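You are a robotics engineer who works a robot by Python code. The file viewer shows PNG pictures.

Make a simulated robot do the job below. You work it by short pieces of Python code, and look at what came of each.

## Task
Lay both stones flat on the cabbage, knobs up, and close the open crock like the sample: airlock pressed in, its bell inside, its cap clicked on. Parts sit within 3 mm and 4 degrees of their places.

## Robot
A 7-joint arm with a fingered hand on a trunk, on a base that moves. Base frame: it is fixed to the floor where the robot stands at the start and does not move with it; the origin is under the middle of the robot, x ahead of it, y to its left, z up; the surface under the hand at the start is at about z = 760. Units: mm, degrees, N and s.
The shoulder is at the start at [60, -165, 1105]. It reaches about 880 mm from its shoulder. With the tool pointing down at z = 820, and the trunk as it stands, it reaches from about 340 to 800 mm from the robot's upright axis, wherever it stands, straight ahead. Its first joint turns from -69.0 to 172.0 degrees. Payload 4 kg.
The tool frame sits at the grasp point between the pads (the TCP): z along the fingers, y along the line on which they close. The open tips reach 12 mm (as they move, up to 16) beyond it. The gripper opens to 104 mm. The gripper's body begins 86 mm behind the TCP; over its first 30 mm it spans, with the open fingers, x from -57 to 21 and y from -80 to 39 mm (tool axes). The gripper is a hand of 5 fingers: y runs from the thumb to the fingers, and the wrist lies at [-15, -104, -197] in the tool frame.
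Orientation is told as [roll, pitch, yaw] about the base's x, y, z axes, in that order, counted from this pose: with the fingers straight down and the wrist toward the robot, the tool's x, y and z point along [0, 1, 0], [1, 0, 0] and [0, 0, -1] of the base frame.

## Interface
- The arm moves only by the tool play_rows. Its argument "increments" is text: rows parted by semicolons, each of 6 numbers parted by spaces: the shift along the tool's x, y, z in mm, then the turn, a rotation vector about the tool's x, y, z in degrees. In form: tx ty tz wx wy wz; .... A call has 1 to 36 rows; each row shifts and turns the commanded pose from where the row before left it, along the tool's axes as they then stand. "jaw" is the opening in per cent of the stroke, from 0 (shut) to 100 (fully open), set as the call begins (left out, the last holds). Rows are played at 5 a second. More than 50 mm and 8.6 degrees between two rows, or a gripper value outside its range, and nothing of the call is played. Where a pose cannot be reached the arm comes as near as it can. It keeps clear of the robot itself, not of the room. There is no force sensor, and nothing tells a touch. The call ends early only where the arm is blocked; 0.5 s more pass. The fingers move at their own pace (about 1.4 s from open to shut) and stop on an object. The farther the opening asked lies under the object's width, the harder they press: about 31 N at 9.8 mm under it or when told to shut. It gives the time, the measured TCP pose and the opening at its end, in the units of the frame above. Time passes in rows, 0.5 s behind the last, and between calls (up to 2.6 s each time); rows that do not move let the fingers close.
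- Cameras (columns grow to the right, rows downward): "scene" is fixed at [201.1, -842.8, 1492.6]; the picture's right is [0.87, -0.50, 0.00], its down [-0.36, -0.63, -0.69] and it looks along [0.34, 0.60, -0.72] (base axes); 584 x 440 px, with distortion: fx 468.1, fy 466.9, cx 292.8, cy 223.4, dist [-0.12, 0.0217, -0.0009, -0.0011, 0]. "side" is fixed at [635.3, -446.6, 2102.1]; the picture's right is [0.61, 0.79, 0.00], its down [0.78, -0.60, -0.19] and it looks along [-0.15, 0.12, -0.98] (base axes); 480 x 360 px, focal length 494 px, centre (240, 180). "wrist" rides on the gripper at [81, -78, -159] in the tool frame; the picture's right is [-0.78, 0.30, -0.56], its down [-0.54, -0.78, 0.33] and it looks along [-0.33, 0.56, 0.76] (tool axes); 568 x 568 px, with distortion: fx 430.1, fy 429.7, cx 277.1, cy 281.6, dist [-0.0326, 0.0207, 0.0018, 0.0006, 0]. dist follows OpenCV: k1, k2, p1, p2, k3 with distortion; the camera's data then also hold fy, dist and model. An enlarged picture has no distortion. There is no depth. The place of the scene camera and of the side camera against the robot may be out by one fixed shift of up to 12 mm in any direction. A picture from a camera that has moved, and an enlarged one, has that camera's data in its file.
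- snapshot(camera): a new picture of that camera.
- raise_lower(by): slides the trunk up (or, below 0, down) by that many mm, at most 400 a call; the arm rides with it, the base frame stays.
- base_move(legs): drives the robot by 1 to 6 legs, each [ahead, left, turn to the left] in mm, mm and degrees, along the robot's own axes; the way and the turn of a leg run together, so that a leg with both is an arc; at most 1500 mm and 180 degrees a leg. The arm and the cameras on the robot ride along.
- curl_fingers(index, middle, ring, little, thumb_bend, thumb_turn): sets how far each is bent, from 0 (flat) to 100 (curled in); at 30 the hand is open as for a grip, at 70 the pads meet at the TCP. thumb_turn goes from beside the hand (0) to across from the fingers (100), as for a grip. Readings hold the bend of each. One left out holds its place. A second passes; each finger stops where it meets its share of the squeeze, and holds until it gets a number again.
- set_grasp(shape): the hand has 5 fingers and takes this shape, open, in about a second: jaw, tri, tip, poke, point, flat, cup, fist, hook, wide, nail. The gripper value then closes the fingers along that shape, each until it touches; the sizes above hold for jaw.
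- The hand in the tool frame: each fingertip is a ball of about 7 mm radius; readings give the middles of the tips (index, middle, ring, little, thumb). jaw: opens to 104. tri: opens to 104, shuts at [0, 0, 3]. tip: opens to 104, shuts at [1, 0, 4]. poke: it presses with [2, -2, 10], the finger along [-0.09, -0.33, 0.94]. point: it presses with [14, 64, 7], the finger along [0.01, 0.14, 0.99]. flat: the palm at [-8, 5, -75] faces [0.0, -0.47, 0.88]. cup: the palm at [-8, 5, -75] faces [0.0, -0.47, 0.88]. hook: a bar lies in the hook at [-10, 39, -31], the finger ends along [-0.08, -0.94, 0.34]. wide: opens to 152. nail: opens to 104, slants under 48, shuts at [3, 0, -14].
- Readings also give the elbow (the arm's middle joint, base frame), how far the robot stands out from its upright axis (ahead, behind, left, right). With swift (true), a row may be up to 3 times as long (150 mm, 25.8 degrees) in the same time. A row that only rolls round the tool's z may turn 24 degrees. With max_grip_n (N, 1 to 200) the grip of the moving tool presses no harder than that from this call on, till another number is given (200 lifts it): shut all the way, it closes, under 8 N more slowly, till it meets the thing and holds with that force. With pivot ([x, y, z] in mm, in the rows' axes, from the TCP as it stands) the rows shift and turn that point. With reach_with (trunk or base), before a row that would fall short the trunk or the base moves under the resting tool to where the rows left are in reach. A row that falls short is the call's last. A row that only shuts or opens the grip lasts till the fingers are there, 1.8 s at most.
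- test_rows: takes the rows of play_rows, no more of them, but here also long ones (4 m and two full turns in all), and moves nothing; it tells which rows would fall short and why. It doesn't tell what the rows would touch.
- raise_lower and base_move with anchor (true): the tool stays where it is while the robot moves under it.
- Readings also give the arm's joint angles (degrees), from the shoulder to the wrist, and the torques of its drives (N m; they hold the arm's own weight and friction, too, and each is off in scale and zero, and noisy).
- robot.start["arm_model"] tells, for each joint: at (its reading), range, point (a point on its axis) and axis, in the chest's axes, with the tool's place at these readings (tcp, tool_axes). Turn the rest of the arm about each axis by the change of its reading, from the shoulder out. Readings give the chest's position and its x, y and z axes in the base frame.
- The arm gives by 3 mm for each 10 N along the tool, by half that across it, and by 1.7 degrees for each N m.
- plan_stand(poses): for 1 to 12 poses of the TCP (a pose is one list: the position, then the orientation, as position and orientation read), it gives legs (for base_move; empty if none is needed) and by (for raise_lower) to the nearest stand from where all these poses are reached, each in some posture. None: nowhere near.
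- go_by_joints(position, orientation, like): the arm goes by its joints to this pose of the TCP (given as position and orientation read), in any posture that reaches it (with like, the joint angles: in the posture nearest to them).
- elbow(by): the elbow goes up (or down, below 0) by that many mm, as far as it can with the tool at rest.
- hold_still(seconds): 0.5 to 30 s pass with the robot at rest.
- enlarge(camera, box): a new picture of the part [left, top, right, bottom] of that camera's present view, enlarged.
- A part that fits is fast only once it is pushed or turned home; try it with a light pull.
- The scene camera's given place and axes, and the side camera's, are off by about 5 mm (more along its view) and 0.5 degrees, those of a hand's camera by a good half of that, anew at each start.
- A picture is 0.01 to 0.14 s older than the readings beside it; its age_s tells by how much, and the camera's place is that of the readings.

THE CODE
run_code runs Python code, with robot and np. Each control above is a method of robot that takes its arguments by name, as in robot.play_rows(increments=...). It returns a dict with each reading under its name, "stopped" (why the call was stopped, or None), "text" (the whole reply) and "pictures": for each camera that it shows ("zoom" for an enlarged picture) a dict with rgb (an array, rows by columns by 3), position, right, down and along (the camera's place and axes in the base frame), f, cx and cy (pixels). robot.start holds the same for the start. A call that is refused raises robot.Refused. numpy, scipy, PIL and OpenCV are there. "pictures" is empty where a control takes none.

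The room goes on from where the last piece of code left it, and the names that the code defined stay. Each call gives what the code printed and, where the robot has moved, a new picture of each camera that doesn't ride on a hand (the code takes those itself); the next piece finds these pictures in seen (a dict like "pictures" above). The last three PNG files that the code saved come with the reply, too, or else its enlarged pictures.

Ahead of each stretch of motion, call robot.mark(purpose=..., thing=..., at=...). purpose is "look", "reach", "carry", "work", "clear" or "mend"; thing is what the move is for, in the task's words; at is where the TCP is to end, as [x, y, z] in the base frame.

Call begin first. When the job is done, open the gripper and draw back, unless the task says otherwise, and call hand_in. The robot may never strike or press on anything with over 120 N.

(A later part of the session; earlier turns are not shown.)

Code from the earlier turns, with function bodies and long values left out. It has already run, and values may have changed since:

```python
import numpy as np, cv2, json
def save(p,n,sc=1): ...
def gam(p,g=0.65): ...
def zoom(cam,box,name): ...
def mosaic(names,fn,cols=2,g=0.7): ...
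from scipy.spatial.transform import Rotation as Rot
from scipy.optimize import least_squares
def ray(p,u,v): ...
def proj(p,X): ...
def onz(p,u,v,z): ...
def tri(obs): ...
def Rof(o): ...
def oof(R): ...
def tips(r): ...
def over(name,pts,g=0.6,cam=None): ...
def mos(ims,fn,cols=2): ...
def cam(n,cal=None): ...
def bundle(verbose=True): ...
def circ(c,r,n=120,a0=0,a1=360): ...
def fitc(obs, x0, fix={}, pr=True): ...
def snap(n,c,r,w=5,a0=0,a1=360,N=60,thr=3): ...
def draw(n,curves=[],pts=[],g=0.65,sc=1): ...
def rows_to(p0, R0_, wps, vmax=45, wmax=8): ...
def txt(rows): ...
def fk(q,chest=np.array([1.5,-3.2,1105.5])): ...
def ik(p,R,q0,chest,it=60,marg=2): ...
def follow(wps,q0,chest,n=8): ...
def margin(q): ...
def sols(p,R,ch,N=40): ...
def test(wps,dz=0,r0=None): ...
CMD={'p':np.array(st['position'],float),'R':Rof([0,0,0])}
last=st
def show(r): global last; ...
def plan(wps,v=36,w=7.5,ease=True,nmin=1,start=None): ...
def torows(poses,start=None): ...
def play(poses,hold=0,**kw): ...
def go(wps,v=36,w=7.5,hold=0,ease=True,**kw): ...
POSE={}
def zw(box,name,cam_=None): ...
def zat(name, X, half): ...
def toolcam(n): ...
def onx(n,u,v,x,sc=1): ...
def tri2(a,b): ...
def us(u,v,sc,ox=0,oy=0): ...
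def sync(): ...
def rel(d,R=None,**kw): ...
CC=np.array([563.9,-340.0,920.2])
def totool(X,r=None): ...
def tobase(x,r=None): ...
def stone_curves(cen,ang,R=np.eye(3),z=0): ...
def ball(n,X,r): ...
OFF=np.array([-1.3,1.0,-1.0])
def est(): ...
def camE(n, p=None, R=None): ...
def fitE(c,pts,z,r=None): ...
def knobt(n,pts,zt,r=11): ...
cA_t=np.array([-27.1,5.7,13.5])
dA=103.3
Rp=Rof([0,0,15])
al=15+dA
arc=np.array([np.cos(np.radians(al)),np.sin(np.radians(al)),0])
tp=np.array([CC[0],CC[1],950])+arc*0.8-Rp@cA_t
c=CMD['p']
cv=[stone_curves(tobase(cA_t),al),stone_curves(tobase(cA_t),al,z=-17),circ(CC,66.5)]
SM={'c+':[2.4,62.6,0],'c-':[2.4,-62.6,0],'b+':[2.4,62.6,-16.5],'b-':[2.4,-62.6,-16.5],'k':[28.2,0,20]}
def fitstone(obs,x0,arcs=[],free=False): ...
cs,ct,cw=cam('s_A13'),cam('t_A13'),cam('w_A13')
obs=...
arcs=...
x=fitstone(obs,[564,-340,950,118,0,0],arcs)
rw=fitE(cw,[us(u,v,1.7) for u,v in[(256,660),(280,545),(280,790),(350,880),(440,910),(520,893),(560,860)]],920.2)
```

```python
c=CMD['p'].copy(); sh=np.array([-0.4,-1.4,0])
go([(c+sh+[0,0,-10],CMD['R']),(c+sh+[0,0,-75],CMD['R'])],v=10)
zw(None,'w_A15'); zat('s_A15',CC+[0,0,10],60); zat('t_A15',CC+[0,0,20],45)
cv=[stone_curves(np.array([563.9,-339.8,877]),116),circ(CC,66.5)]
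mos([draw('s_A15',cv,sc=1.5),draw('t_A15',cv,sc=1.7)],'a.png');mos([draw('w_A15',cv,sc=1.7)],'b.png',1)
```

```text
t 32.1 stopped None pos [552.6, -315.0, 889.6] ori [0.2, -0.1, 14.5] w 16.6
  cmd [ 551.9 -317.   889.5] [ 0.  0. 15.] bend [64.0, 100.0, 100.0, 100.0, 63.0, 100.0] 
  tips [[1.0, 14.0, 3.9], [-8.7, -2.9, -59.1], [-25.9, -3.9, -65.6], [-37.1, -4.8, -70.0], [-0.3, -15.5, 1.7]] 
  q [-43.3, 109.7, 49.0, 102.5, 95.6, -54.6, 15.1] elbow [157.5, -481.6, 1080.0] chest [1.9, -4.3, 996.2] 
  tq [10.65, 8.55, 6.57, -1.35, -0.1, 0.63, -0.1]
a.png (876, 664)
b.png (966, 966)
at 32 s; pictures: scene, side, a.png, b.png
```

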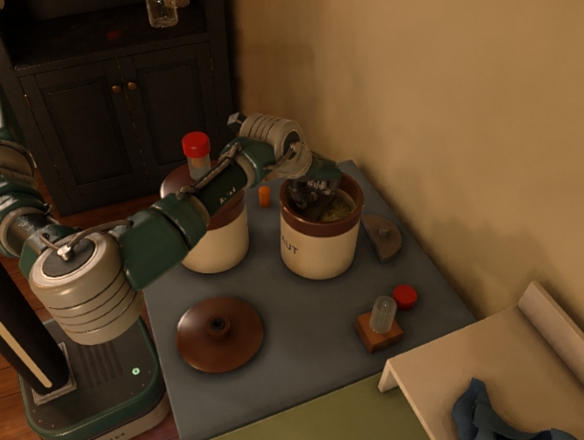

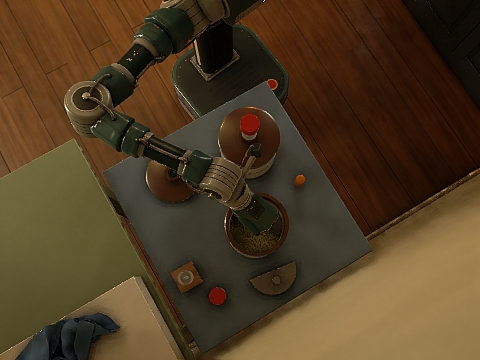

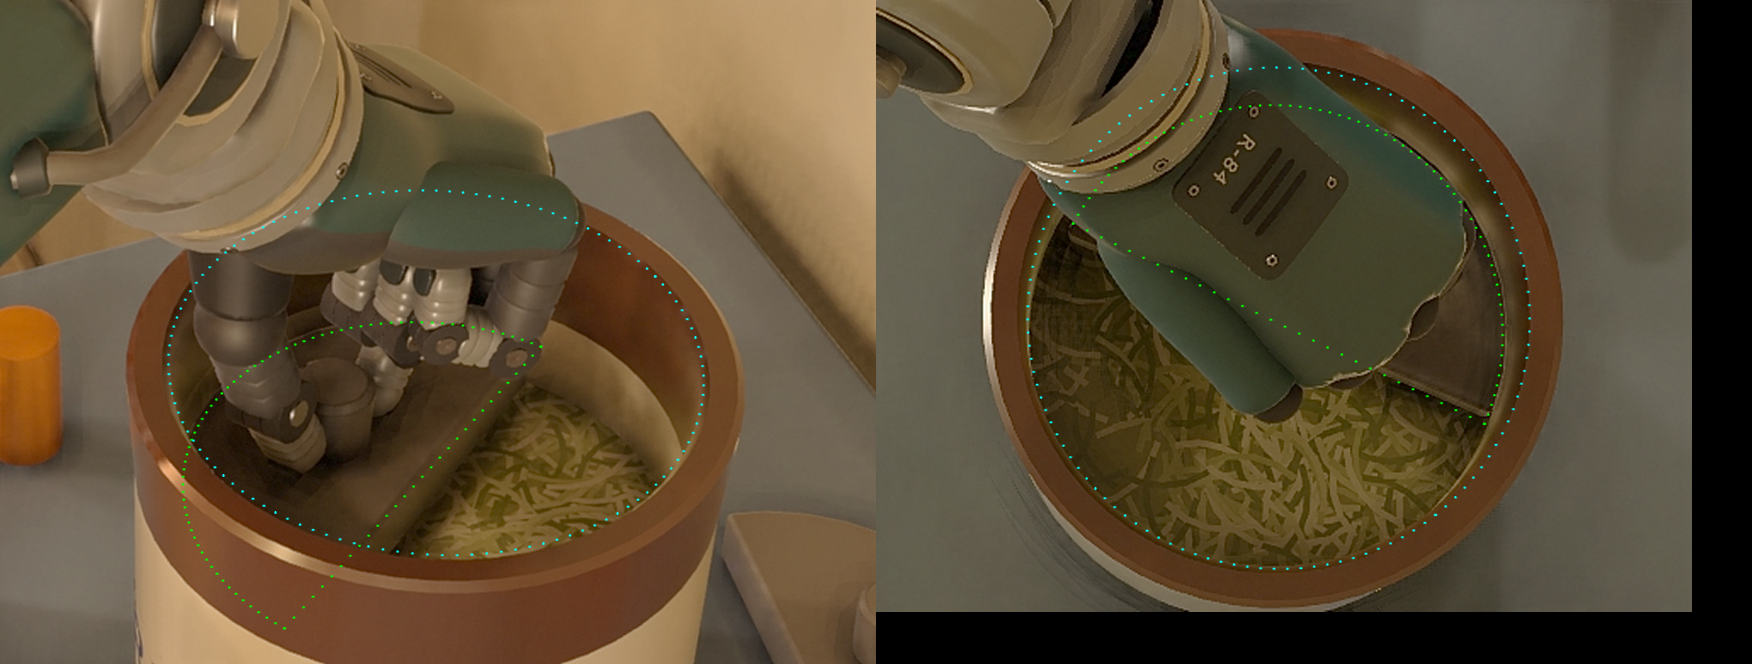

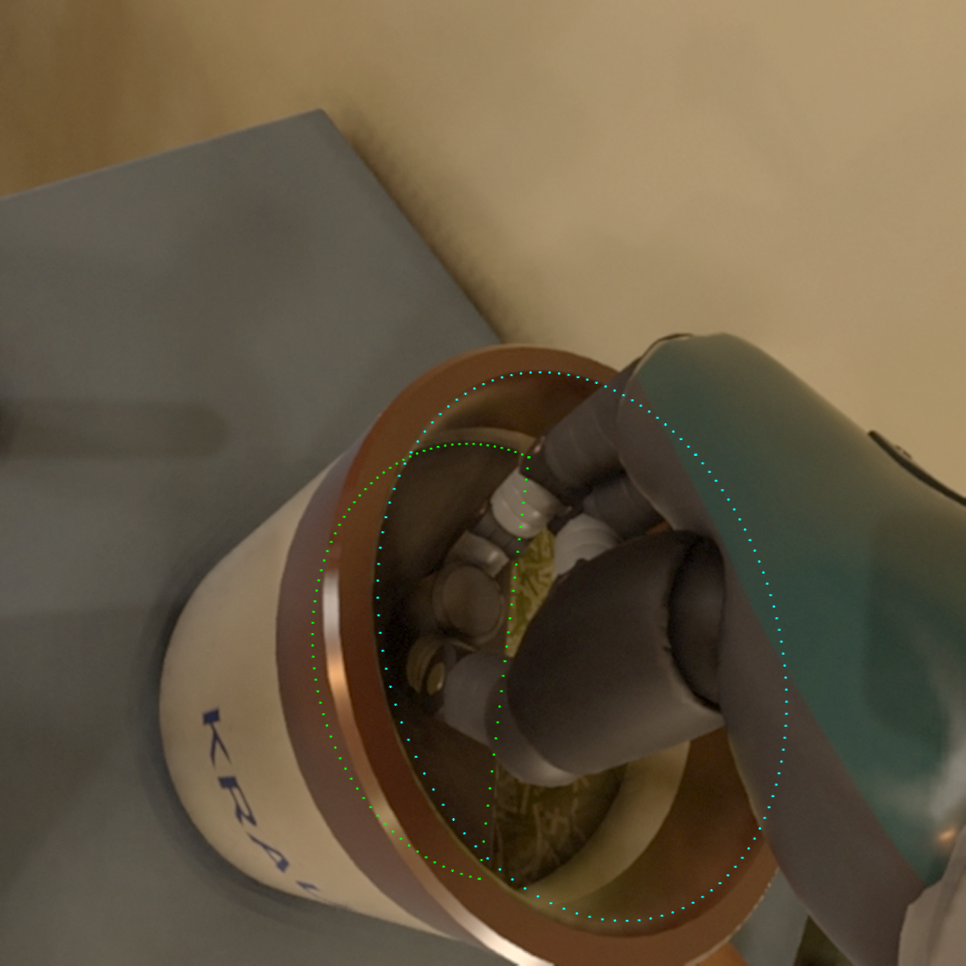

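```python
for nm,u,v,x in [('lit PIP',889,495,-49),('lit DIP',763,467,-45),('ring DIP',708,470,-33),('idx DIP',708,510,-6),('thumb IP',497,603,-8),('thumb MCP',395,440,0),('ring PIP low',828,521,-30),('lit MCP',960,235,-45)]:
    print(nm,onx('s_A14',u,v,x,2))
for nm,u,v,x in [('idx PIP',586,113,12),('idx DIP',479,246,9),('thumb IP',380,587,9),('mid DIP',632,398,-1)]:
    print(nm,onx('w_A11',u,v,x,1.5))
def caps(a,b,r,n=5):
    a=np.array(a,float);b=np.array(b,float); r=np.broadcast_to(r,2)
    return [np.append(a+(b-a)*t,r[0]+(r[1]-r[0])*t) for t in np.linspace(0,1,n)]
def handmodel(op=0):
    # op: extra half opening beyond the knob grip
    H=[]
    H+=caps([1,14+op,4],[1.5,23+op*.8,-9],[7,9])+caps([1.5,23+op*.8,-9],[4,33+op*.55,-33],[9,11])+caps([4,33+op*.55,-33],[9,26,-75],[11,11])
    H+=caps([0,-15-op,3],[0,-27-op*.7,-19],[7.5,11])+caps([0,-27-op*.7,-19],[0,-38-op*.4,-50],[11,12])+caps([0,-38-op*.4,-50],[0,-38,-90],[13,17])
    H+=caps([-10,22,-35],[-9,-2,-40],[11,9])+caps([-10,22,-35],[-10,29,-77],11)
    H+=caps([-26,17,-39],[-26,-4,-45],[10.5,9])+caps([-26,17,-39],[-27,26,-79],10.5)
    H+=caps([-41,11,-45],[-38,-8,-51],[10,8.5])+caps([-41,11,-45],[-45,17,-82],10)
    H+=caps([-44,17,-84],[-41,-28,-108],13)
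    for x in(-28,-10,6): H+=caps([x,26,-82],[x*.8-3,-50,-124],[13,17],7)
    H+=caps([-15,-66,-147],[-15,-104,-197],[34,40])
    H+=[np.array([-15+30*np.cos(a),-57+24*np.sin(a),-134-18*np.sin(a),5]) for a in np.linspace(0,6.28,16)]
    H+=[np.array([85,-85,-168,18])]+caps([15,-75,-160],[80,-84,-167],8)
    return np.array(H)
def dcyl(X,c,r,z0,z1,ri=0):
    rr=np.hypot(X[:,0]-c[0],X[:,1]-c[1]); dr=np.maximum(rr-r,(ri-rr) if ri else -1e9); dz=np.maximum(X[:,2]-z1,z0-X[:,2])
    return np.where((dr<0)&(dz<0),np.maximum(dr,dz),np.hypot(np.maximum(dr,0),np.maximum(dz,0)))
SC=np.array([382.7,-222.6])
def env(X):
    n=np.array([np.cos(np.radians(-7.6)),np.sin(np.radians(-7.6))])
    D={'crock':dcyl(X,CC,76.5,760,920.5,66),'sample':np.minimum(dcyl(X,SC,77,760,928),dcyl(X,SC,22,900,1031)),'wall':14-(X[:,:2]-[799.8,-123.9])@n,
       'shelf':np.maximum.reduce([(X[:,:2]-[486,-643])@[0.11,0.994],X[:,2]-(np.where(X[:,0]>690,930,880)),486-X[:,0]])}
    D.update({k:dcyl(X,*v) for k,v in EXTRA.items()})
    return D
EXTRA={'air':([552.8,-559.2],19,760,862),'bell':([534.3,-165.3],12,760,805)}
def clear(p,R,H):
    X=np.array(p)+H[:,:3]@R.T; D=env(X)
    return {k:(round(float((d-H[:,3]).min()),1),H[(d-H[:,3]).argmin(),:3].round(0).tolist()) for k,d in D.items()}
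H0=handmodel();H1=handmodel(9);H2=handmodel(4)
tp_=toolcam('s_A14')
mos([draw('s_A14',[np.vstack([ball('s_A14',tobase(h[:3],POSE['s_A14']),h[3]) for h in H0])],sc=1.6)],'a.png',1)
for yaw in(10,20,25,30,35,40,45,50,-60,-70,-80):
    c=clear([701.2,-379.6,790.5],Rof([0,0,yaw]),H1)
    dl=-16.4-yaw; yB=298-dl
    kp=CC[:2]+28.2*np.array([np.cos(np.radians(298)),np.sin(np.radians(298))])
    c2=clear([kp[0],kp[1],890.5],Rof([0,0,yB]),H0); c3=clear([kp[0],kp[1],890.5],Rof([0,0,yB]),H2)
    print(yaw,'table:',c['crock'],c['wall'][0],'| in crock yaw',round((yB+180)%360-180),c2['crock'],c3['crock'][0],c2['sample'][0])
```

```text
lit PIP [-49.    8.7 -45.1]
lit DIP [-45.  -13.7 -60. ]
ring DIP [-33.  -10.9 -50.9]
idx DIP [ -6.   21.3 -10.3]
thumb IP [ -8.  -25.  -20.6]
thumb MCP [  0.  -38.  -51.9]
ring PIP low [-30.   19.5 -23.3]
lit MCP [-45.   23.3 -79. ]
idx PIP [ 12.   37.  -27.5]
idx DIP [ 9.  26.7 -5.4]
thumb IP [  9.  -22.9 -11.3]
mid DIP [ -1.    1.3 -34.4]
a.png (934, 709)
10 table: (-5.2, [-15.0, -66.0, -147.0]) 31.7 | in crock yaw -36 (-3.3, [4.0, 33.0, -33.0]) -5.2 89.1
20 table: (4.3, [-15.0, -66.0, -147.0]) 28.9 | in crock yaw -26 (-1.6, [4.0, 33.0, -33.0]) -3.6 95.8
25 table: (9.6, [-15.0, -66.0, -147.0]) 26.9 | in crock yaw -21 (-0.7, [4.0, 33.0, -33.0]) -2.7 100.7
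30 table: (14.7, [12.0, -67.0, -127.0]) 24.6 | in crock yaw -16 (0.4, [4.0, 33.0, -33.0]) -1.6 103.7
35 table: (19.9, [12.0, -67.0, -127.0]) 22.6 | in crock yaw -11 (0.8, [-26.0, 17.0, -39.0]) -0.4 97.0
40 table: (24.8, [15.0, -57.0, -134.0]) 21.0 | in crock yaw -6 (0.7, [-26.0, 17.0, -39.0]) 0.7 91.6
45 table: (25.5, [48.0, -80.0, -164.0]) 19.6 | in crock yaw -1 (0.8, [-26.0, 17.0, -39.0]) 0.8 87.6
50 table: (22.1, [85.0, -85.0, -168.0]) 18.7 | in crock yaw 4 (0.9, [-26.0, 17.0, -39.0]) 0.9 85.2
-60 table: (-11.1, [-15.0, -66.0, -147.0]) 40.6 | in crock yaw -106 (-2.8, [4.0, 33.0, -33.0]) -4.6 117.9
-70 table: (-4.7, [-44.0, -62.0, -130.0]) 24.0 | in crock yaw -116 (-1.0, [4.0, 33.0, -33.0]) -2.8 116.7
-80 table: (2.5, [-44.0, -62.0, -130.0]) 4.6 | in crock yaw -126 (1.2, [4.0, 33.0, -33.0]) -0.6 113.6
at 32 s; pictures: a.png
```

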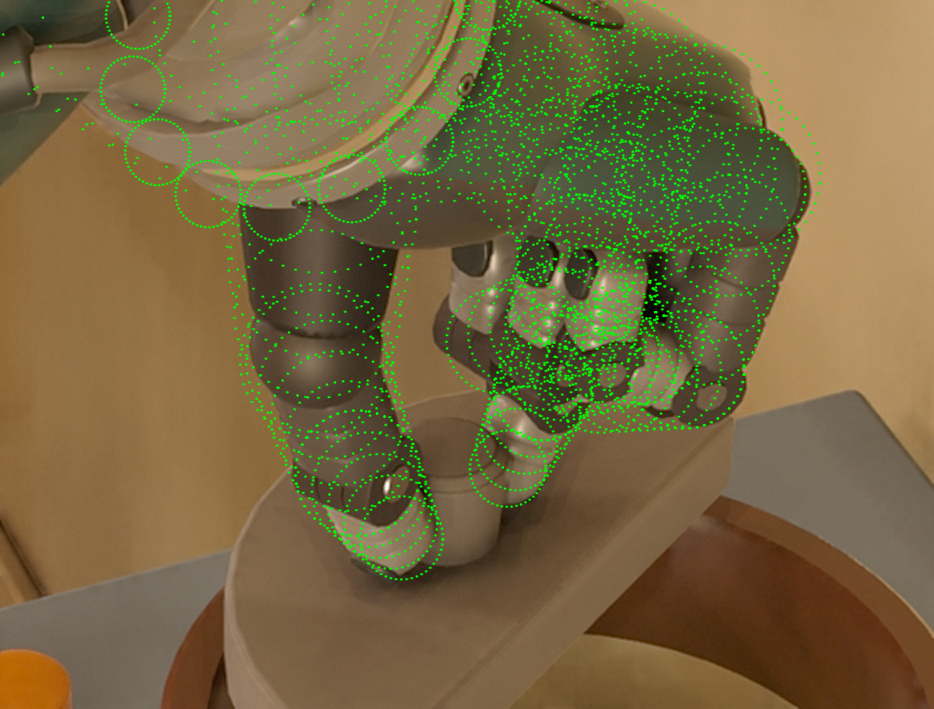

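```python
def Rt(yaw,roll=0,lean=0):
    # roll>0: top of the hand toward tool +x ; lean>0: top of the hand toward the thumb
    return Rof([0,0,yaw])@Rot.from_rotvec([0,-roll,0],degrees=True).as_matrix()@Rot.from_rotvec([-lean,0,0],degrees=True).as_matrix()
print(Rt(0,10,0)@[0,0,-100],Rt(0,0,10)@[0,0,-100])
PIN=np.array([0.5,-0.5,3.0])
def testR(wps,dz=0):
    rows=rows_to(CMD['p'],CMD['R'],[(np.array(p,float)-[0,0,dz],R) for p,R in wps],100,20)
    r=robot.test_rows(increments=txt(rows)); return (r.get('would fall short') or 'ok')
alB=116+180
kp=np.append(CC[:2]+27.2*np.array([np.cos(np.radians(alB)),np.sin(np.radians(alB))]),887.5)
for yaw in(25,30,35):
  for roll,lean in[(0,0),(6,0),(0,5),(5,4),(10,0)]:
    R=Rt(yaw,roll,lean); p=np.array([701.2,-379.6,787.5])-R@PIN
    c=clear(p,R,H1); yB=alB+16.4+yaw; R2=Rt(yB,roll,lean)
    c2=clear(kp-R2@PIN,R2,H0); c3=clear(kp-R2@PIN,R2,H2)
    ts=[testR([(CMD['p']+[0,0,80],CMD['R']),(p+[0,0,170],R)])[:2]]+[testR([(CMD['p']+[0,0,80],CMD['R']),(p+[0,0,170+dz],R),(p,R)],dz) for dz in(0,-40,-80)]
    print(yaw,roll,lean,'table',c['crock'],'in',c2['crock'],c3['crock'][0],[t if len(t)<3 else t[t.find('joint'):t.find('mm')].replace(' at its end (1 is at the shoulder); short by','') for t in ts])
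```

```text
[ 0.  17.4 98.5] [-17.4   0.   98.5]
25 0 0 table (10.2, [-15.0, -66.0, -147.0]) in (-0.4, [4.0, 33.0, -33.0]) -2.4 ['ok', 'ok', 'ok', 'ok']
25 6 0 table (-2.3, [-15.0, -66.0, -147.0]) in (0.3, [4.0, 33.0, -33.0]) -1.8 ['ok', 'ok', 'ok', 'ok']
25 0 5 table (4.3, [-15.0, -66.0, -147.0]) in (3.5, [4.0, 33.0, -33.0]) 1.7 ['ok', 'ok', 'ok', 'ok']
25 5 4 table (-5.6, [-15.0, -66.0, -147.0]) in (3.3, [4.0, 33.0, -33.0]) 1.4 ['ok', 'ok', 'ok', 'ok']
25 10 0 table (-9.9, [-15.0, -66.0, -147.0]) in (0.6, [4.0, 33.0, -33.0]) -1.5 ['ok', 'ok', 'ok', 'ok']
30 0 0 table (15.3, [12.0, -67.0, -127.0]) in (0.7, [4.0, 33.0, -33.0]) -1.3 ['ok', 'joint 1, 5 29.0 ', 'ok', 'ok']
30 6 0 table (2.2, [-15.0, -66.0, -147.0]) in (1.5, [4.0, 33.0, -33.0]) -0.6 ['ok', 'ok', 'ok', 'ok']
30 0 5 table (11.0, [-15.0, -66.0, -147.0]) in (3.6, [-26.0, 17.0, -39.0]) 2.7 ['ok', 'joint 1, 5 22.0 ', 'ok', 'ok']
30 5 4 table (0.3, [-15.0, -66.0, -147.0]) in (4.5, [4.0, 33.0, -33.0]) 2.5 ['ok', 'ok', 'ok', 'ok']
30 10 0 table (-6.3, [-15.0, -66.0, -147.0]) in (1.9, [4.0, 33.0, -33.0]) -0.2 ['ok', 'ok', 'ok', 'ok']
35 0 0 table (20.5, [12.0, -67.0, -127.0]) in (1.0, [-26.0, 17.0, -39.0]) -0.2 ['ok', 'joint 1, 5 60.0 ', 'joint 1, 5 11.0 ', 'ok']
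35 6 0 table (7.1, [-15.0, -66.0, -147.0]) in (2.8, [4.0, 33.0, -33.0]) 0.8 ['ok', 'ok', 'ok', 'ok']
35 0 5 table (16.8, [31.0, -77.0, -162.0]) in (3.4, [-26.0, 17.0, -39.0]) 3.4 ['ok', 'joint 1, 5 54.0 ', 'joint 1, 5 10.0 ', 'ok']
35 5 4 table (6.4, [-15.0, -66.0, -147.0]) in (5.7, [4.0, 33.0, -33.0]) 3.7 ['ok', 'joint 1, 5 11.0 ', 'ok', 'ok']
35 10 0 table (-2.0, [-15.0, -66.0, -147.0]) in (3.3, [4.0, 33.0, -33.0]) 1.2 ['ok', 'ok', 'ok', 'ok']
at 32 s; pictures: scene, side
```

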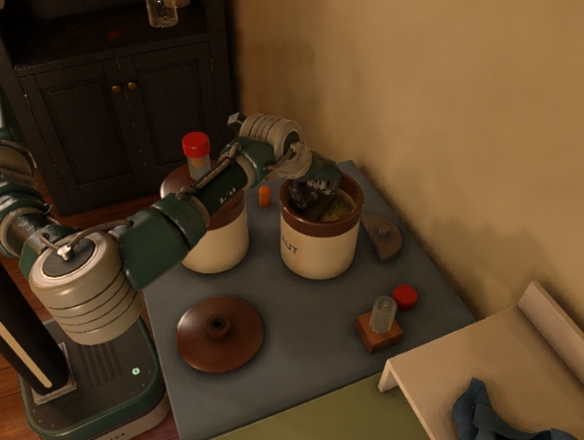

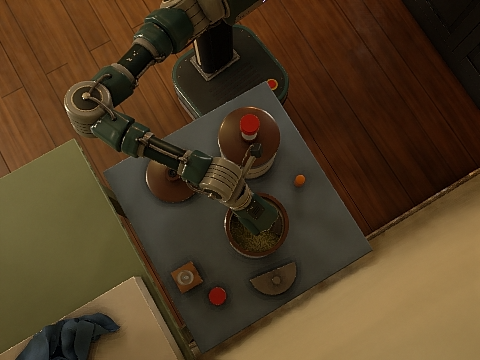

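```python
robot.mark(purpose='clear',thing='first stone',at=[552,-316,960])
rel([0,0,-1.0],hold=2,jaw=28)
c=CMD['p'].copy()
RB=Rt(30,1,4.5); kB=np.array([701.3,-379.6,797.2]); pB=np.array([701.3,-379.6,787.3])-RB@PIN
go([(c+[0,0,55],CMD['R'])],v=20,ease=False)
robot.mark(purpose='reach',thing='second stone',at=pB.tolist())
go([(c+[25,-8,80],CMD['R']),([670,-365,965],Rt(27,1,4)),(pB+[0,0,125],RB)],v=34,w=6,jaw=34)
r=robot.raise_lower(by=-50); CMD['p']=CMD['p']+[0,0,-50]; show(r)
zw(None,'w_B1'); zat('s_B1',[660,-380,880],80); zat('t_B1',[620,-380,900],65)
cv=[stone_curves(np.array([563.9,-339.8,877]),116),circ(CC,66.5),circ(kB,11),stone_curves(np.array([674.7,-371.8,777]),-16.4)]
mos([draw('s_B1',cv,sc=1.5),draw('t_B1',cv,sc=1.7)],'a.png');mos([draw('w_B1',cv,sc=1.7)],'b.png',1)
```

```text
t 34.0 stopped None pos [550.1, -314.5, 889.2] ori [0.3, 0.1, 14.5] w 27.2
  cmd [ 551.9 -317.   888.5] [ 0.  0. 15.] bend [65.0, 96.0, 98.0, 98.0, 61.0, 100.0] 
  tips [[1.4, 14.5, 2.1], [-7.3, -3.8, -50.6], [-24.9, -6.8, -59.2], [-35.4, -8.8, -64.8], [0.5, -15.1, 1.5]] 
  q [-43.5, 109.8, 48.9, 102.2, 95.8, -54.5, 14.9] elbow [158.9, -481.0, 1078.3] chest [1.4, -4.1, 995.8] 
  tq [9.88, 9.24, 6.29, -1.63, -0.22, 0.72, -0.13]
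t 35.0 stopped None pos [551.1, -314.7, 943.0] ori [0.3, 0.0, 14.5] w 27.5
  cmd [ 551.9 -317.   943.5] [ 0.  0. 15.] bend [57.0, 93.0, 95.0, 96.0, 59.0, 100.0] 
  tips [[-0.1, 21.3, 4.1], [-8.5, -3.0, -47.0], [-25.2, -7.5, -55.1], [-37.4, -7.7, -62.3], [0.0, -23.3, 5.0]] 
  q [-38.7, 112.0, 50.8, 99.2, 100.6, -60.5, 13.1] elbow [157.3, -471.6, 1097.1] chest [1.9, -4.0, 995.8] 
  tq [10.96, 9.68, 6.98, -2.34, -0.07, 0.72, -0.18]
t 37.2 stopped None pos [700.4, -378.9, 913.8] ori [-0.8, -4.6, 29.8] w 30.7
  cmd [ 701.8 -379.9  915.3] [-1.  -4.5 30.1] bend [56.0, 93.0, 95.0, 96.0, 58.0, 100.0] 
  tips [[-0.4, 23.8, 3.7], [-8.5, -3.0, -47.0], [-25.2, -7.5, -55.1], [-37.4, -7.7, -62.3], [0.2, -25.1, 4.1]] 
  q [-66.4, 131.2, 62.8, 48.9, 131.3, -58.8, -39.3] elbow [280.8, -408.7, 1081.0] chest [2.4, -3.1, 994.6] 
  tq [18.2, 4.27, 5.19, -2.04, 0.36, 0.76, -0.13]
t 38.4 stopped None pos [697.9, -379.1, 864.3] ori [-0.8, -4.5, 29.7] w 30.7
  cmd [ 701.8 -379.9  865.3] [-1.  -4.5 30.1] bend [56.0, 93.0, 95.0, 96.0, 58.0, 100.0] 
  tips [[-0.4, 23.8, 3.7], [-8.5, -3.0, -47.0], [-25.2, -7.5, -55.1], [-37.4, -7.7, -62.3], [0.2, -25.1, 4.1]] 
  q [-65.4, 131.4, 60.7, 49.1, 132.9, -58.3, -39.7] elbow [281.2, -408.3, 1033.9] chest [4.0, -2.9, 943.4] 
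  tq [17.59, 4.42, 5.3, -2.3, 0.48, 0.78, -0.18]
a.png (876, 664)
b.png (966, 966)
at 38 s; pictures: scene, side, a.png, b.png
```

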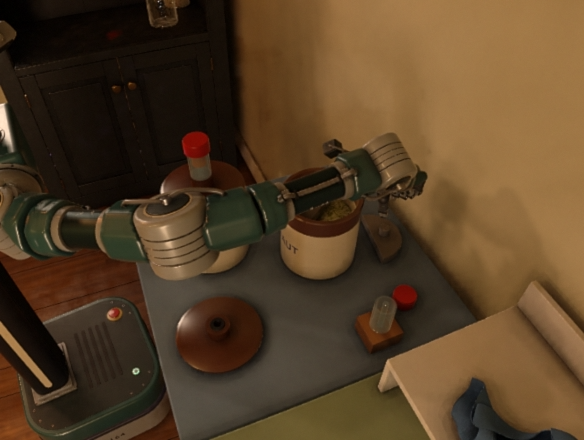

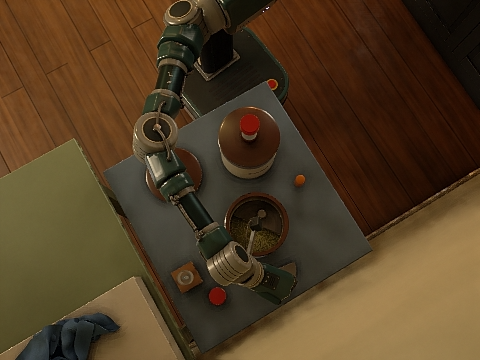

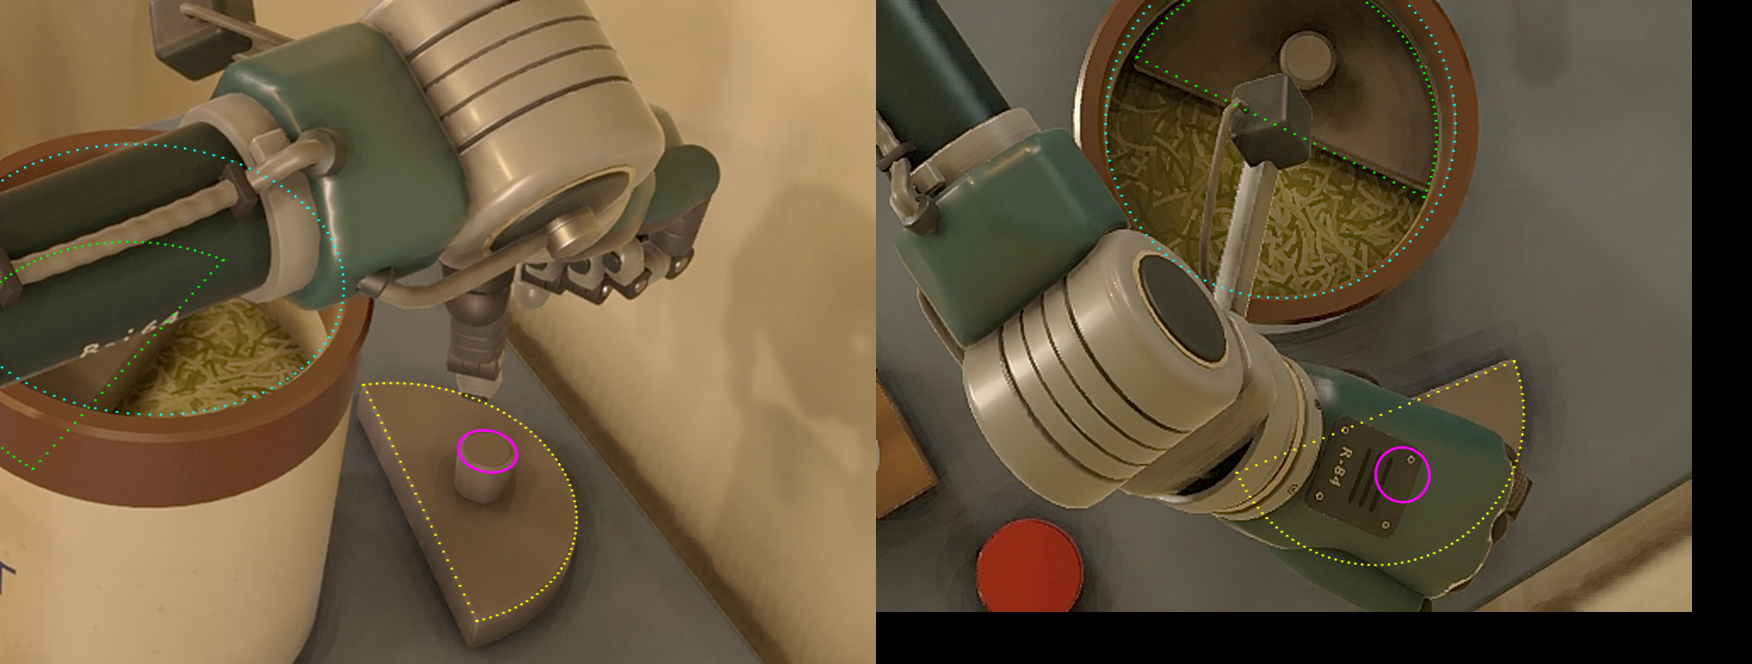

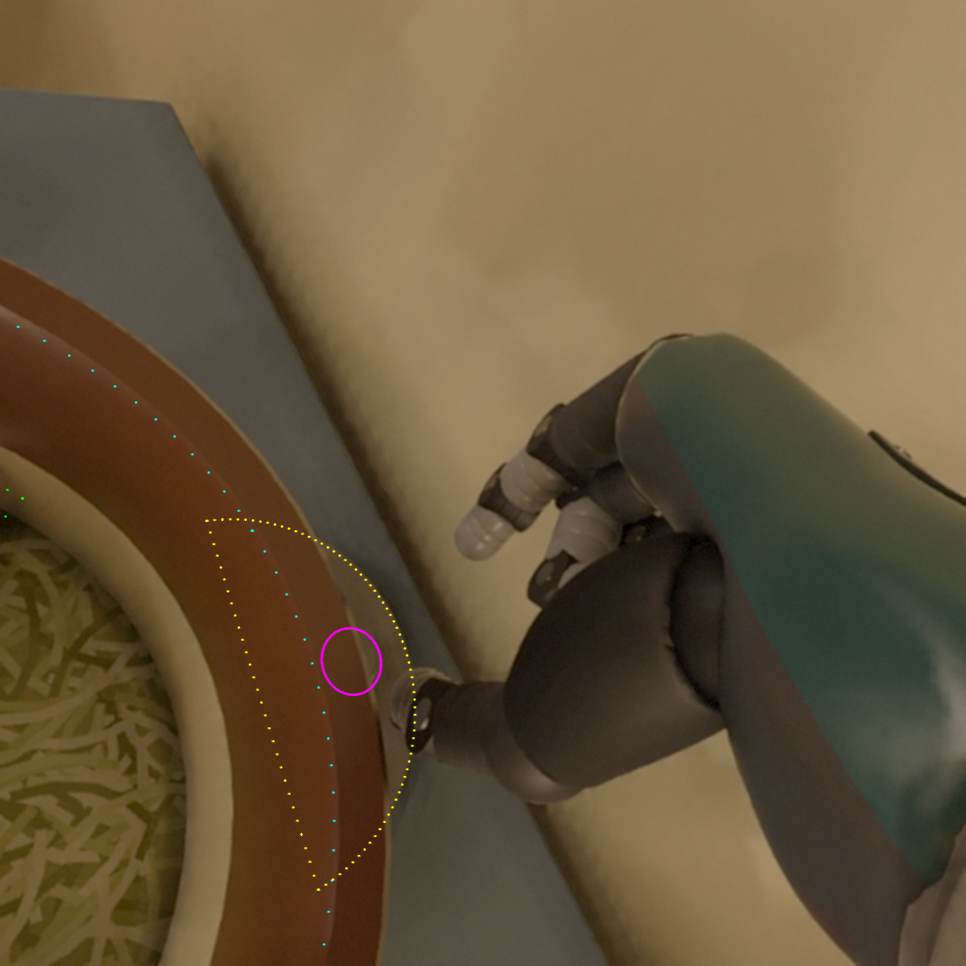

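```python
def armspheres(q,ch):
    p,R,pts,axs=fk(q,ch); w=pts[5]; e=pts[3]; S=[]
    a=axs[5]; b=np.cross(a,[0,0,1.]); b/=np.linalg.norm(b); c=np.cross(a,b)
    for t in(-36,0,36):
        for an in np.linspace(0,6.28,12,endpoint=False): S.append(np.append(w+a*t+28*(np.cos(an)*b+np.sin(an)*c),10))
    f=(pts[4]-w)/np.linalg.norm(pts[4]-w)
    S+=caps(w+f*45,w+f*70,48,2)+caps(w+f*90,w+f*170,38,4)+caps(w+f*190,w+f*260,52,3)+[np.append(e,72)]+caps(e,pts[1],50,6)
    return np.array(S)
def armclear(q,ch):
    S=armspheres(q,ch); D=env(S[:,:3]); return {k:round(float((d-S[:,3]).min()),1) for k,d in D.items()}
ch=np.array(last['chest position']); q=np.array(last['joint angles'])
qq,ok=follow([(pB,RB)],q,ch); print(ok,qq,armclear(qq,ch))
zat('s_B2',[700,-380,850],48); zat('t_B2',[690,-385,950],40)
S=armspheres(q,ch)
mos([draw('s_B2',[ball('s_B2',tips(last)[i],7) for i in(0,4)]+[circ(kB,11)],sc=1.6),draw('t_B2',pts=tobase(np.array([[-24.8,-25.3,-135.1],[-24.9,-0.7,-116.5]])),sc=1.8)],'a.png')
mos([draw('s_B1',[np.vstack([ball('s_B1',h[:3],h[3]) for h in S[:42]])]),draw('t_B1',[np.vstack([ball('t_B1',h[:3],h[3]) for h in S[:42]])])],'b.png')
```

```text
True [-64.  135.3  35.9  51.  159.9 -46.2 -53.9] {'crock': 26.2, 'sample': 90.0, 'wall': 123.1, 'shelf': 150.1, 'air': 103.2, 'bell': 277.2}
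a.png (934, 709)
b.png (584, 443)
at 38 s; pictures: a.png, b.png
```

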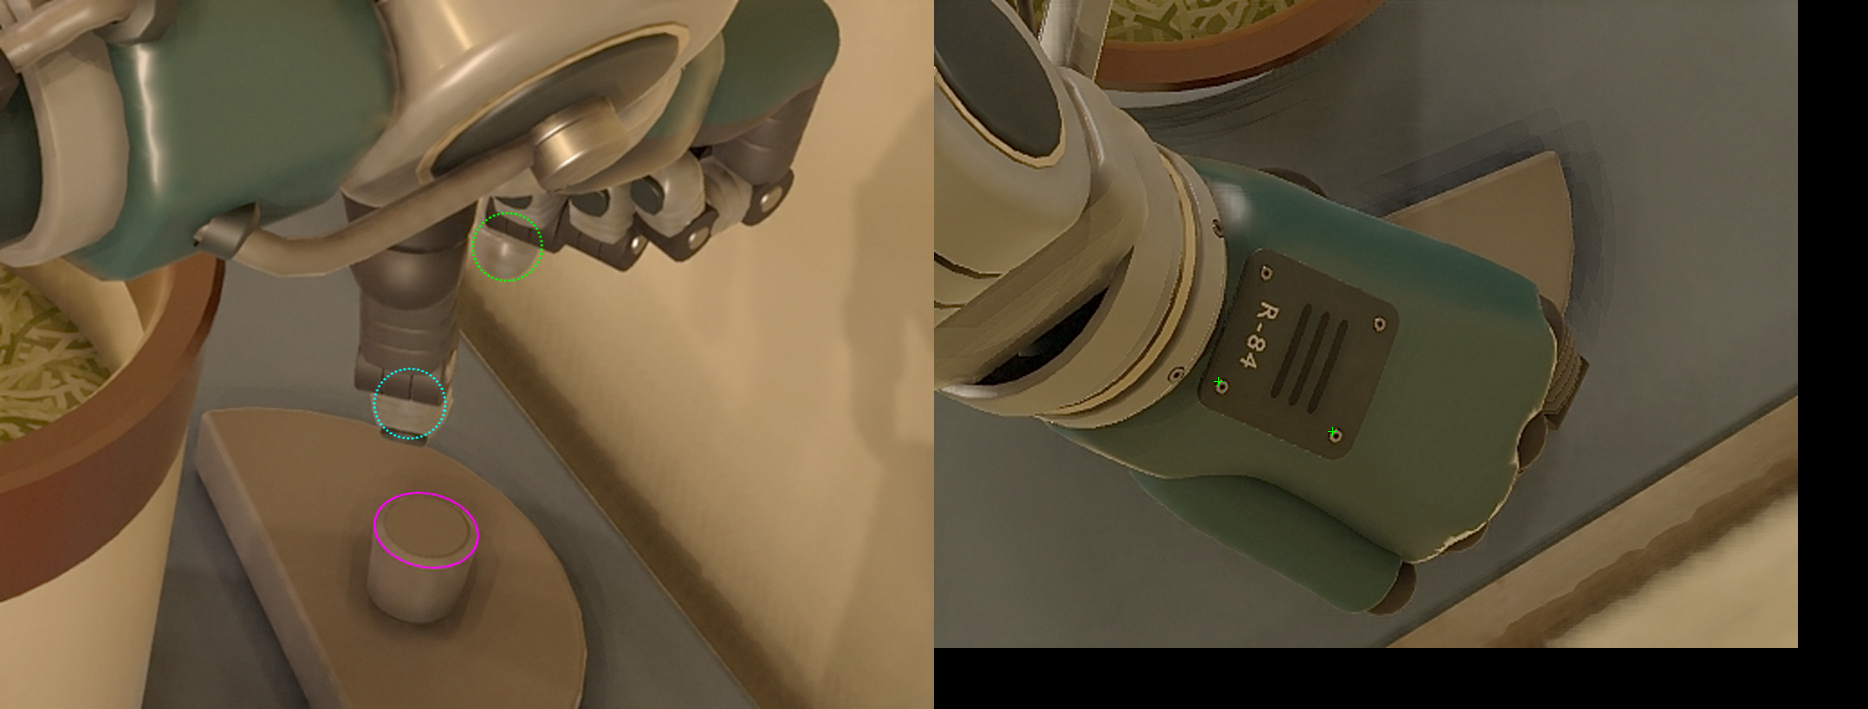

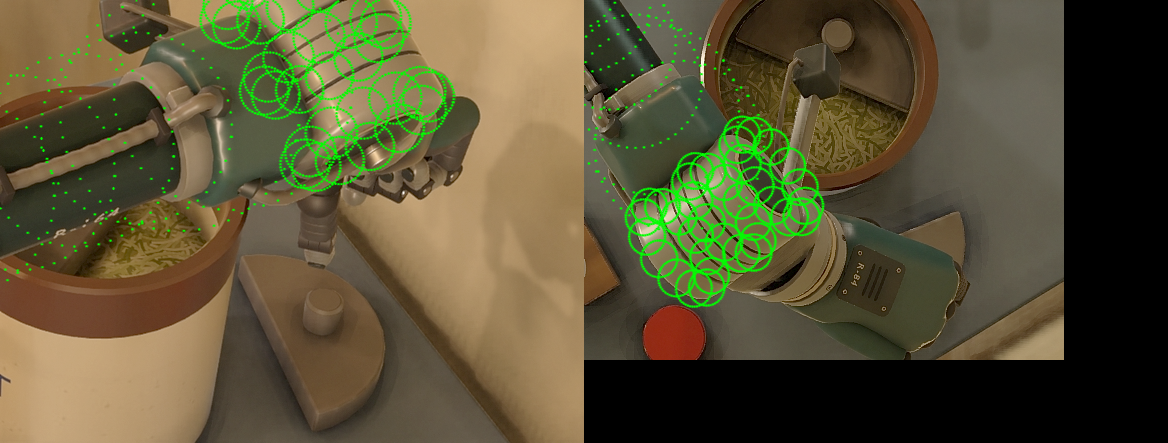

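```python
print(pB)
go([(pB+[2.4,-0.5,1.2],RB)],v=20)
zat('s_B3',[700,-380,810],48); zat('t_B3',[690,-385,880],40)
mos([draw('s_B3',[ball('s_B3',tips(last)[i],7) for i in(0,4)]+[circ(kB,11)],sc=1.6),draw('t_B3',pts=tobase(np.array([[-24.8,-25.3,-135.1],[-24.9,-0.7,-116.5]])),sc=1.8)],'a.png')
print(totool(kB))
```

```text
[ 701.8 -379.9  790.3]
t 40.1 stopped None pos [700.8, -380.0, 792.4] ori [-0.7, -4.6, 29.8] w 30.9
  cmd [ 704.2 -380.4  791.5] [-1.  -4.5 30.1] bend [56.0, 93.0, 95.0, 96.0, 58.0, 100.0] 
  tips [[-0.4, 23.8, 3.7], [-8.5, -3.0, -47.0], [-25.2, -7.5, -55.1], [-37.4, -7.7, -62.3], [0.5, -25.3, 3.2]] 
  q [-65.5, 133.3, 43.2, 51.7, 150.7, -47.2, -49.0] elbow [287.4, -402.4, 1031.2] chest [3.6, -2.7, 943.8] 
  tq [15.16, 5.04, 3.88, -3.21, 0.3, 0.32, -0.18]
a.png (934, 709)
[ 0.   1.  -4.7]
at 40 s; pictures: scene, side, a.png
```

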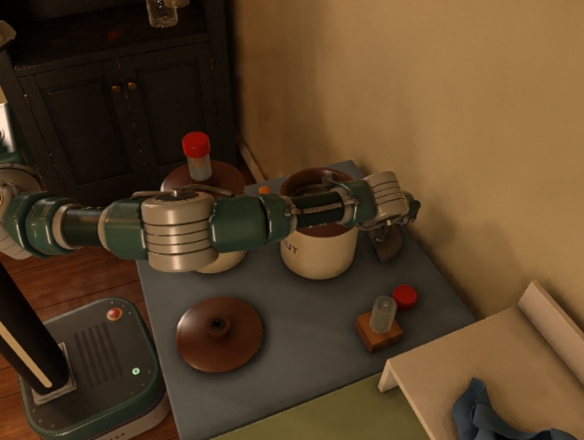

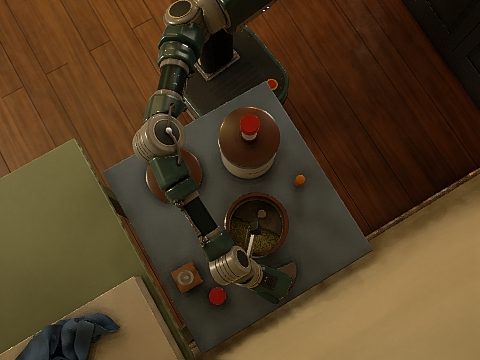

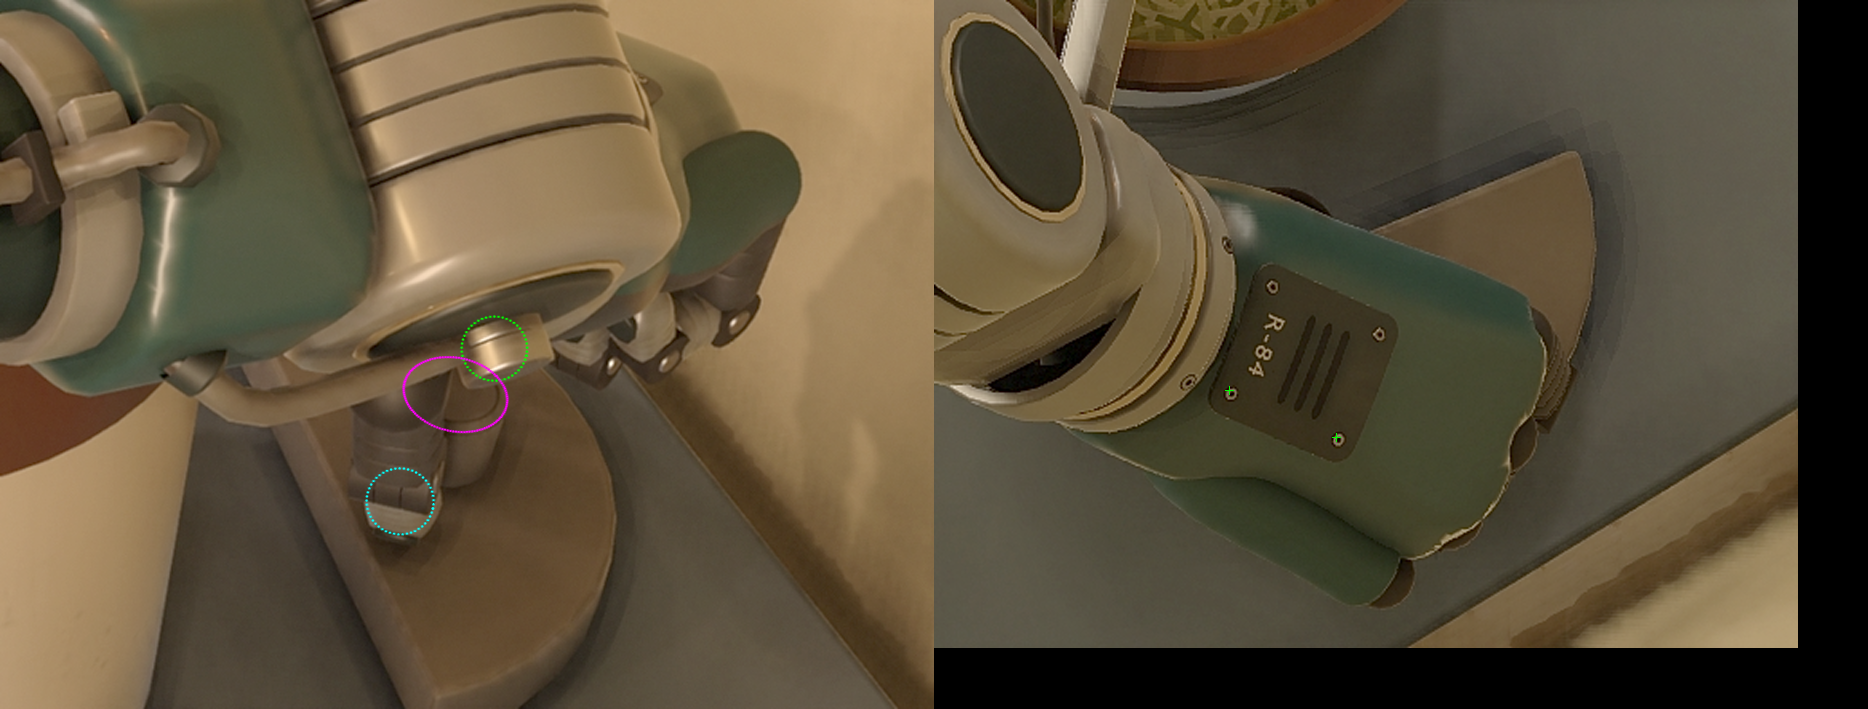

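```python
rel([0,0.5,-0.8],hold=4,jaw=11)
graspB=last
robot.mark(purpose='carry',thing='second stone',at=[576,-364,891])
rel([0,0,16],v=5.5,ease=False)
zat('s_B4',[700,-380,810],48); zat('t_B4',[690,-385,880],40)
dz=np.array(last['position'])-np.array(graspB['position'])
cv=[stone_curves(np.array([674.5,-371.6,777])+dz,-16.4),stone_curves(np.array([674.5,-371.6,760])+dz,-16.4)]
mos([draw('s_B4',cv,sc=1.6),draw('t_B4',cv,sc=1.8)],'a.png')
```

```text
t 42.0 stopped None pos [701.1, -379.8, 790.4] ori [-0.7, -4.4, 29.8] w 16.4
  cmd [ 704.2 -379.9  790.7] [-1.  -4.5 30.1] bend [64.0, 100.0, 100.0, 100.0, 64.0, 100.0] 
  tips [[0.9, 14.8, 3.3], [-8.2, -3.4, -58.2], [-25.4, -5.7, -65.1], [-36.8, -6.7, -70.3], [-0.6, -15.4, 1.6]] 
  q [-65.5, 133.3, 43.2, 52.0, 150.5, -46.9, -48.8] elbow [287.4, -402.4, 1031.2] chest [3.9, -2.9, 943.8] 
  tq [17.13, 4.44, 4.38, -2.77, 0.29, 0.42, -0.14]
t 43.3 stopped None pos [701.9, -379.4, 804.0] ori [-0.7, -4.4, 29.8] w 15.5
  cmd [ 704.2 -379.9  806.7] [-1.  -4.5 30.1] bend [64.0, 100.0, 100.0, 100.0, 65.0, 100.0] 
  tips [[-0.2, 15.2, 4.5], [-8.0, -2.2, -58.5], [-25.0, -4.4, -66.5], [-36.5, -6.2, -71.4], [-0.3, -15.4, 3.0]] 
  q [-64.0, 133.5, 43.2, 51.7, 150.0, -48.3, -48.0] elbow [285.8, -403.2, 1040.8] chest [4.5, -3.2, 943.8] 
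  tq [20.25, 4.82, 5.74, -4.19, 0.61, 0.85, -0.13]
a.png (934, 709)
at 43 s; pictures: scene, side, a.png
```

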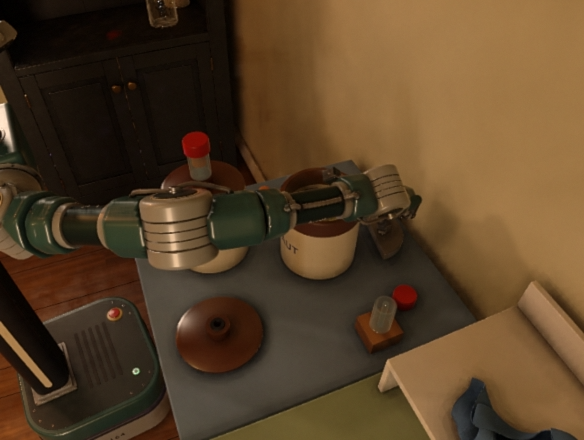

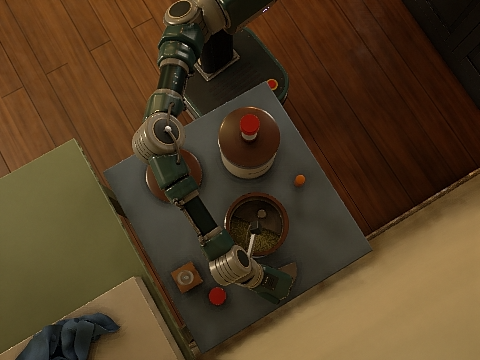

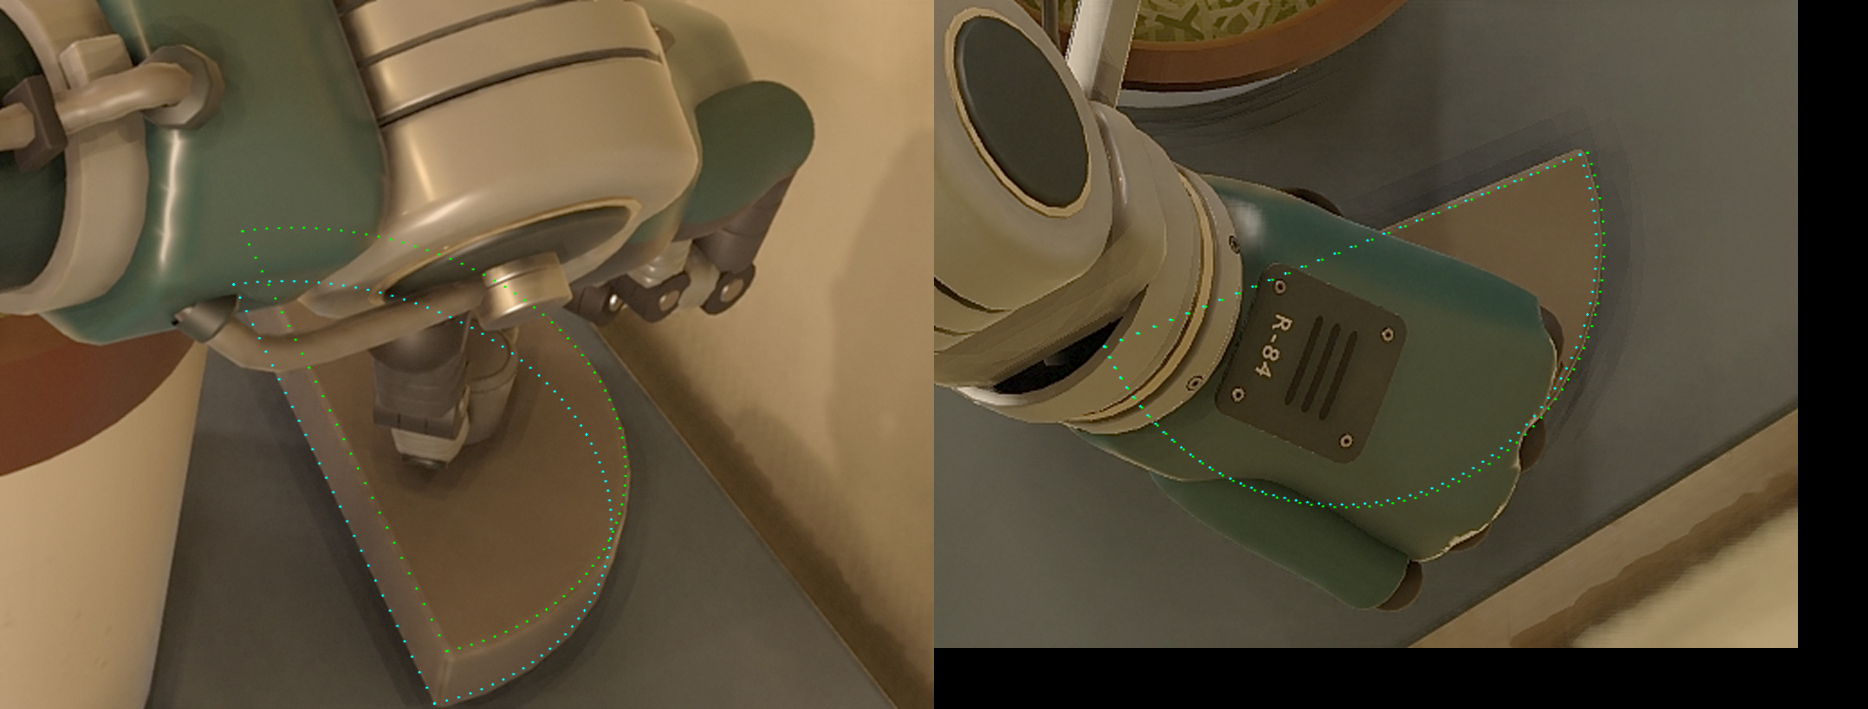

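```python
a1=onz(cam('t_B1'),*us(1133,66,1.7,876),876.5);a2=onz(cam('t_B1'),*us(1425,195,1.7,876),876.5);ka=onz(cam('t_B1'),*us(1307,58,1.7,876),897)
alA=np.degrees(np.arctan2(*(a2-a1)[[1,0]]))+90; print(a1,a2,alA,(a1+a2)/2,ka)
cB_t=totool(np.array([674.3,-371.7,776.5])+dz); print(cB_t)
alB=alA-180; turn=alB+16.4
Rz=lambda a:Rot.from_euler('z',a,degrees=True).as_matrix()
RB2=Rz(turn)@CMD['R']; arc=np.array([np.cos(np.radians(alB)),np.sin(np.radians(alB)),0])
tp=np.array([CC[0],CC[1],951])-arc*0.5-RB2@cB_t; print(tp,oof(RB2))
OFF=np.array([-0.8,0.8,-1.0])
c=CMD['p'].copy()
wps=[(c+[0,0,30],CMD['R']),(c+[-1,0,135],CMD['R']),([678,-378,972],Rz(turn*.18)@CMD['R']),([610,-368,976],Rz(turn*.8)@CMD['R']),(tp-OFF,RB2)]
go(wps,v=26,w=6)
zw(None,'w_B5'); zat('s_B5',CC+[0,0,30],60); zat('t_B5',CC+[0,0,20],45)
cv=[stone_curves(tobase(cB_t),alB),stone_curves(tobase(cB_t),alB,z=-17),circ(CC,66.5)]
mos([draw('s_B5',cv,sc=1.5),draw('t_B5',cv,sc=1.7)],'a.png');mos([draw('w_B5',cv,sc=1.7)],'b.png',1)
```

```text
[ 508.5 -368.5  876.5] [ 619.1 -309.3  876.5] 118.15804403320503 [ 563.8 -338.9  876.5] [ 549.8 -314.5  897. ]
[ 20.5 -20.2  12.1]
[ 576.8 -364.2  965. ] [ -1.   -4.5 -15.4]
t 46.6 stopped None pos [576.9, -364.6, 963.8] ori [-0.8, -4.5, -15.7] w 15.6
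  cmd [ 577.6 -365.   966. ] [ -1.   -4.5 -15.4] bend [64.0, 100.0, 100.0, 100.0, 64.0, 100.0] 
  tips [[-0.5, 14.1, 3.9], [-8.0, -2.2, -58.5], [-25.0, -4.4, -66.5], [-36.5, -6.2, -71.4], [-0.3, -15.4, 3.0]] 
  q [-15.3, 134.3, 16.6, 93.7, 105.6, -50.1, 40.6] elbow [143.6, -406.1, 1173.4] chest [1.6, -3.4, 944.6] 
  tq [12.01, 10.96, 6.5, -6.05, -0.46, 0.88, -0.17]
a.png (876, 664)
b.png (966, 966)
at 47 s; pictures: scene, side, a.png, b.png
```

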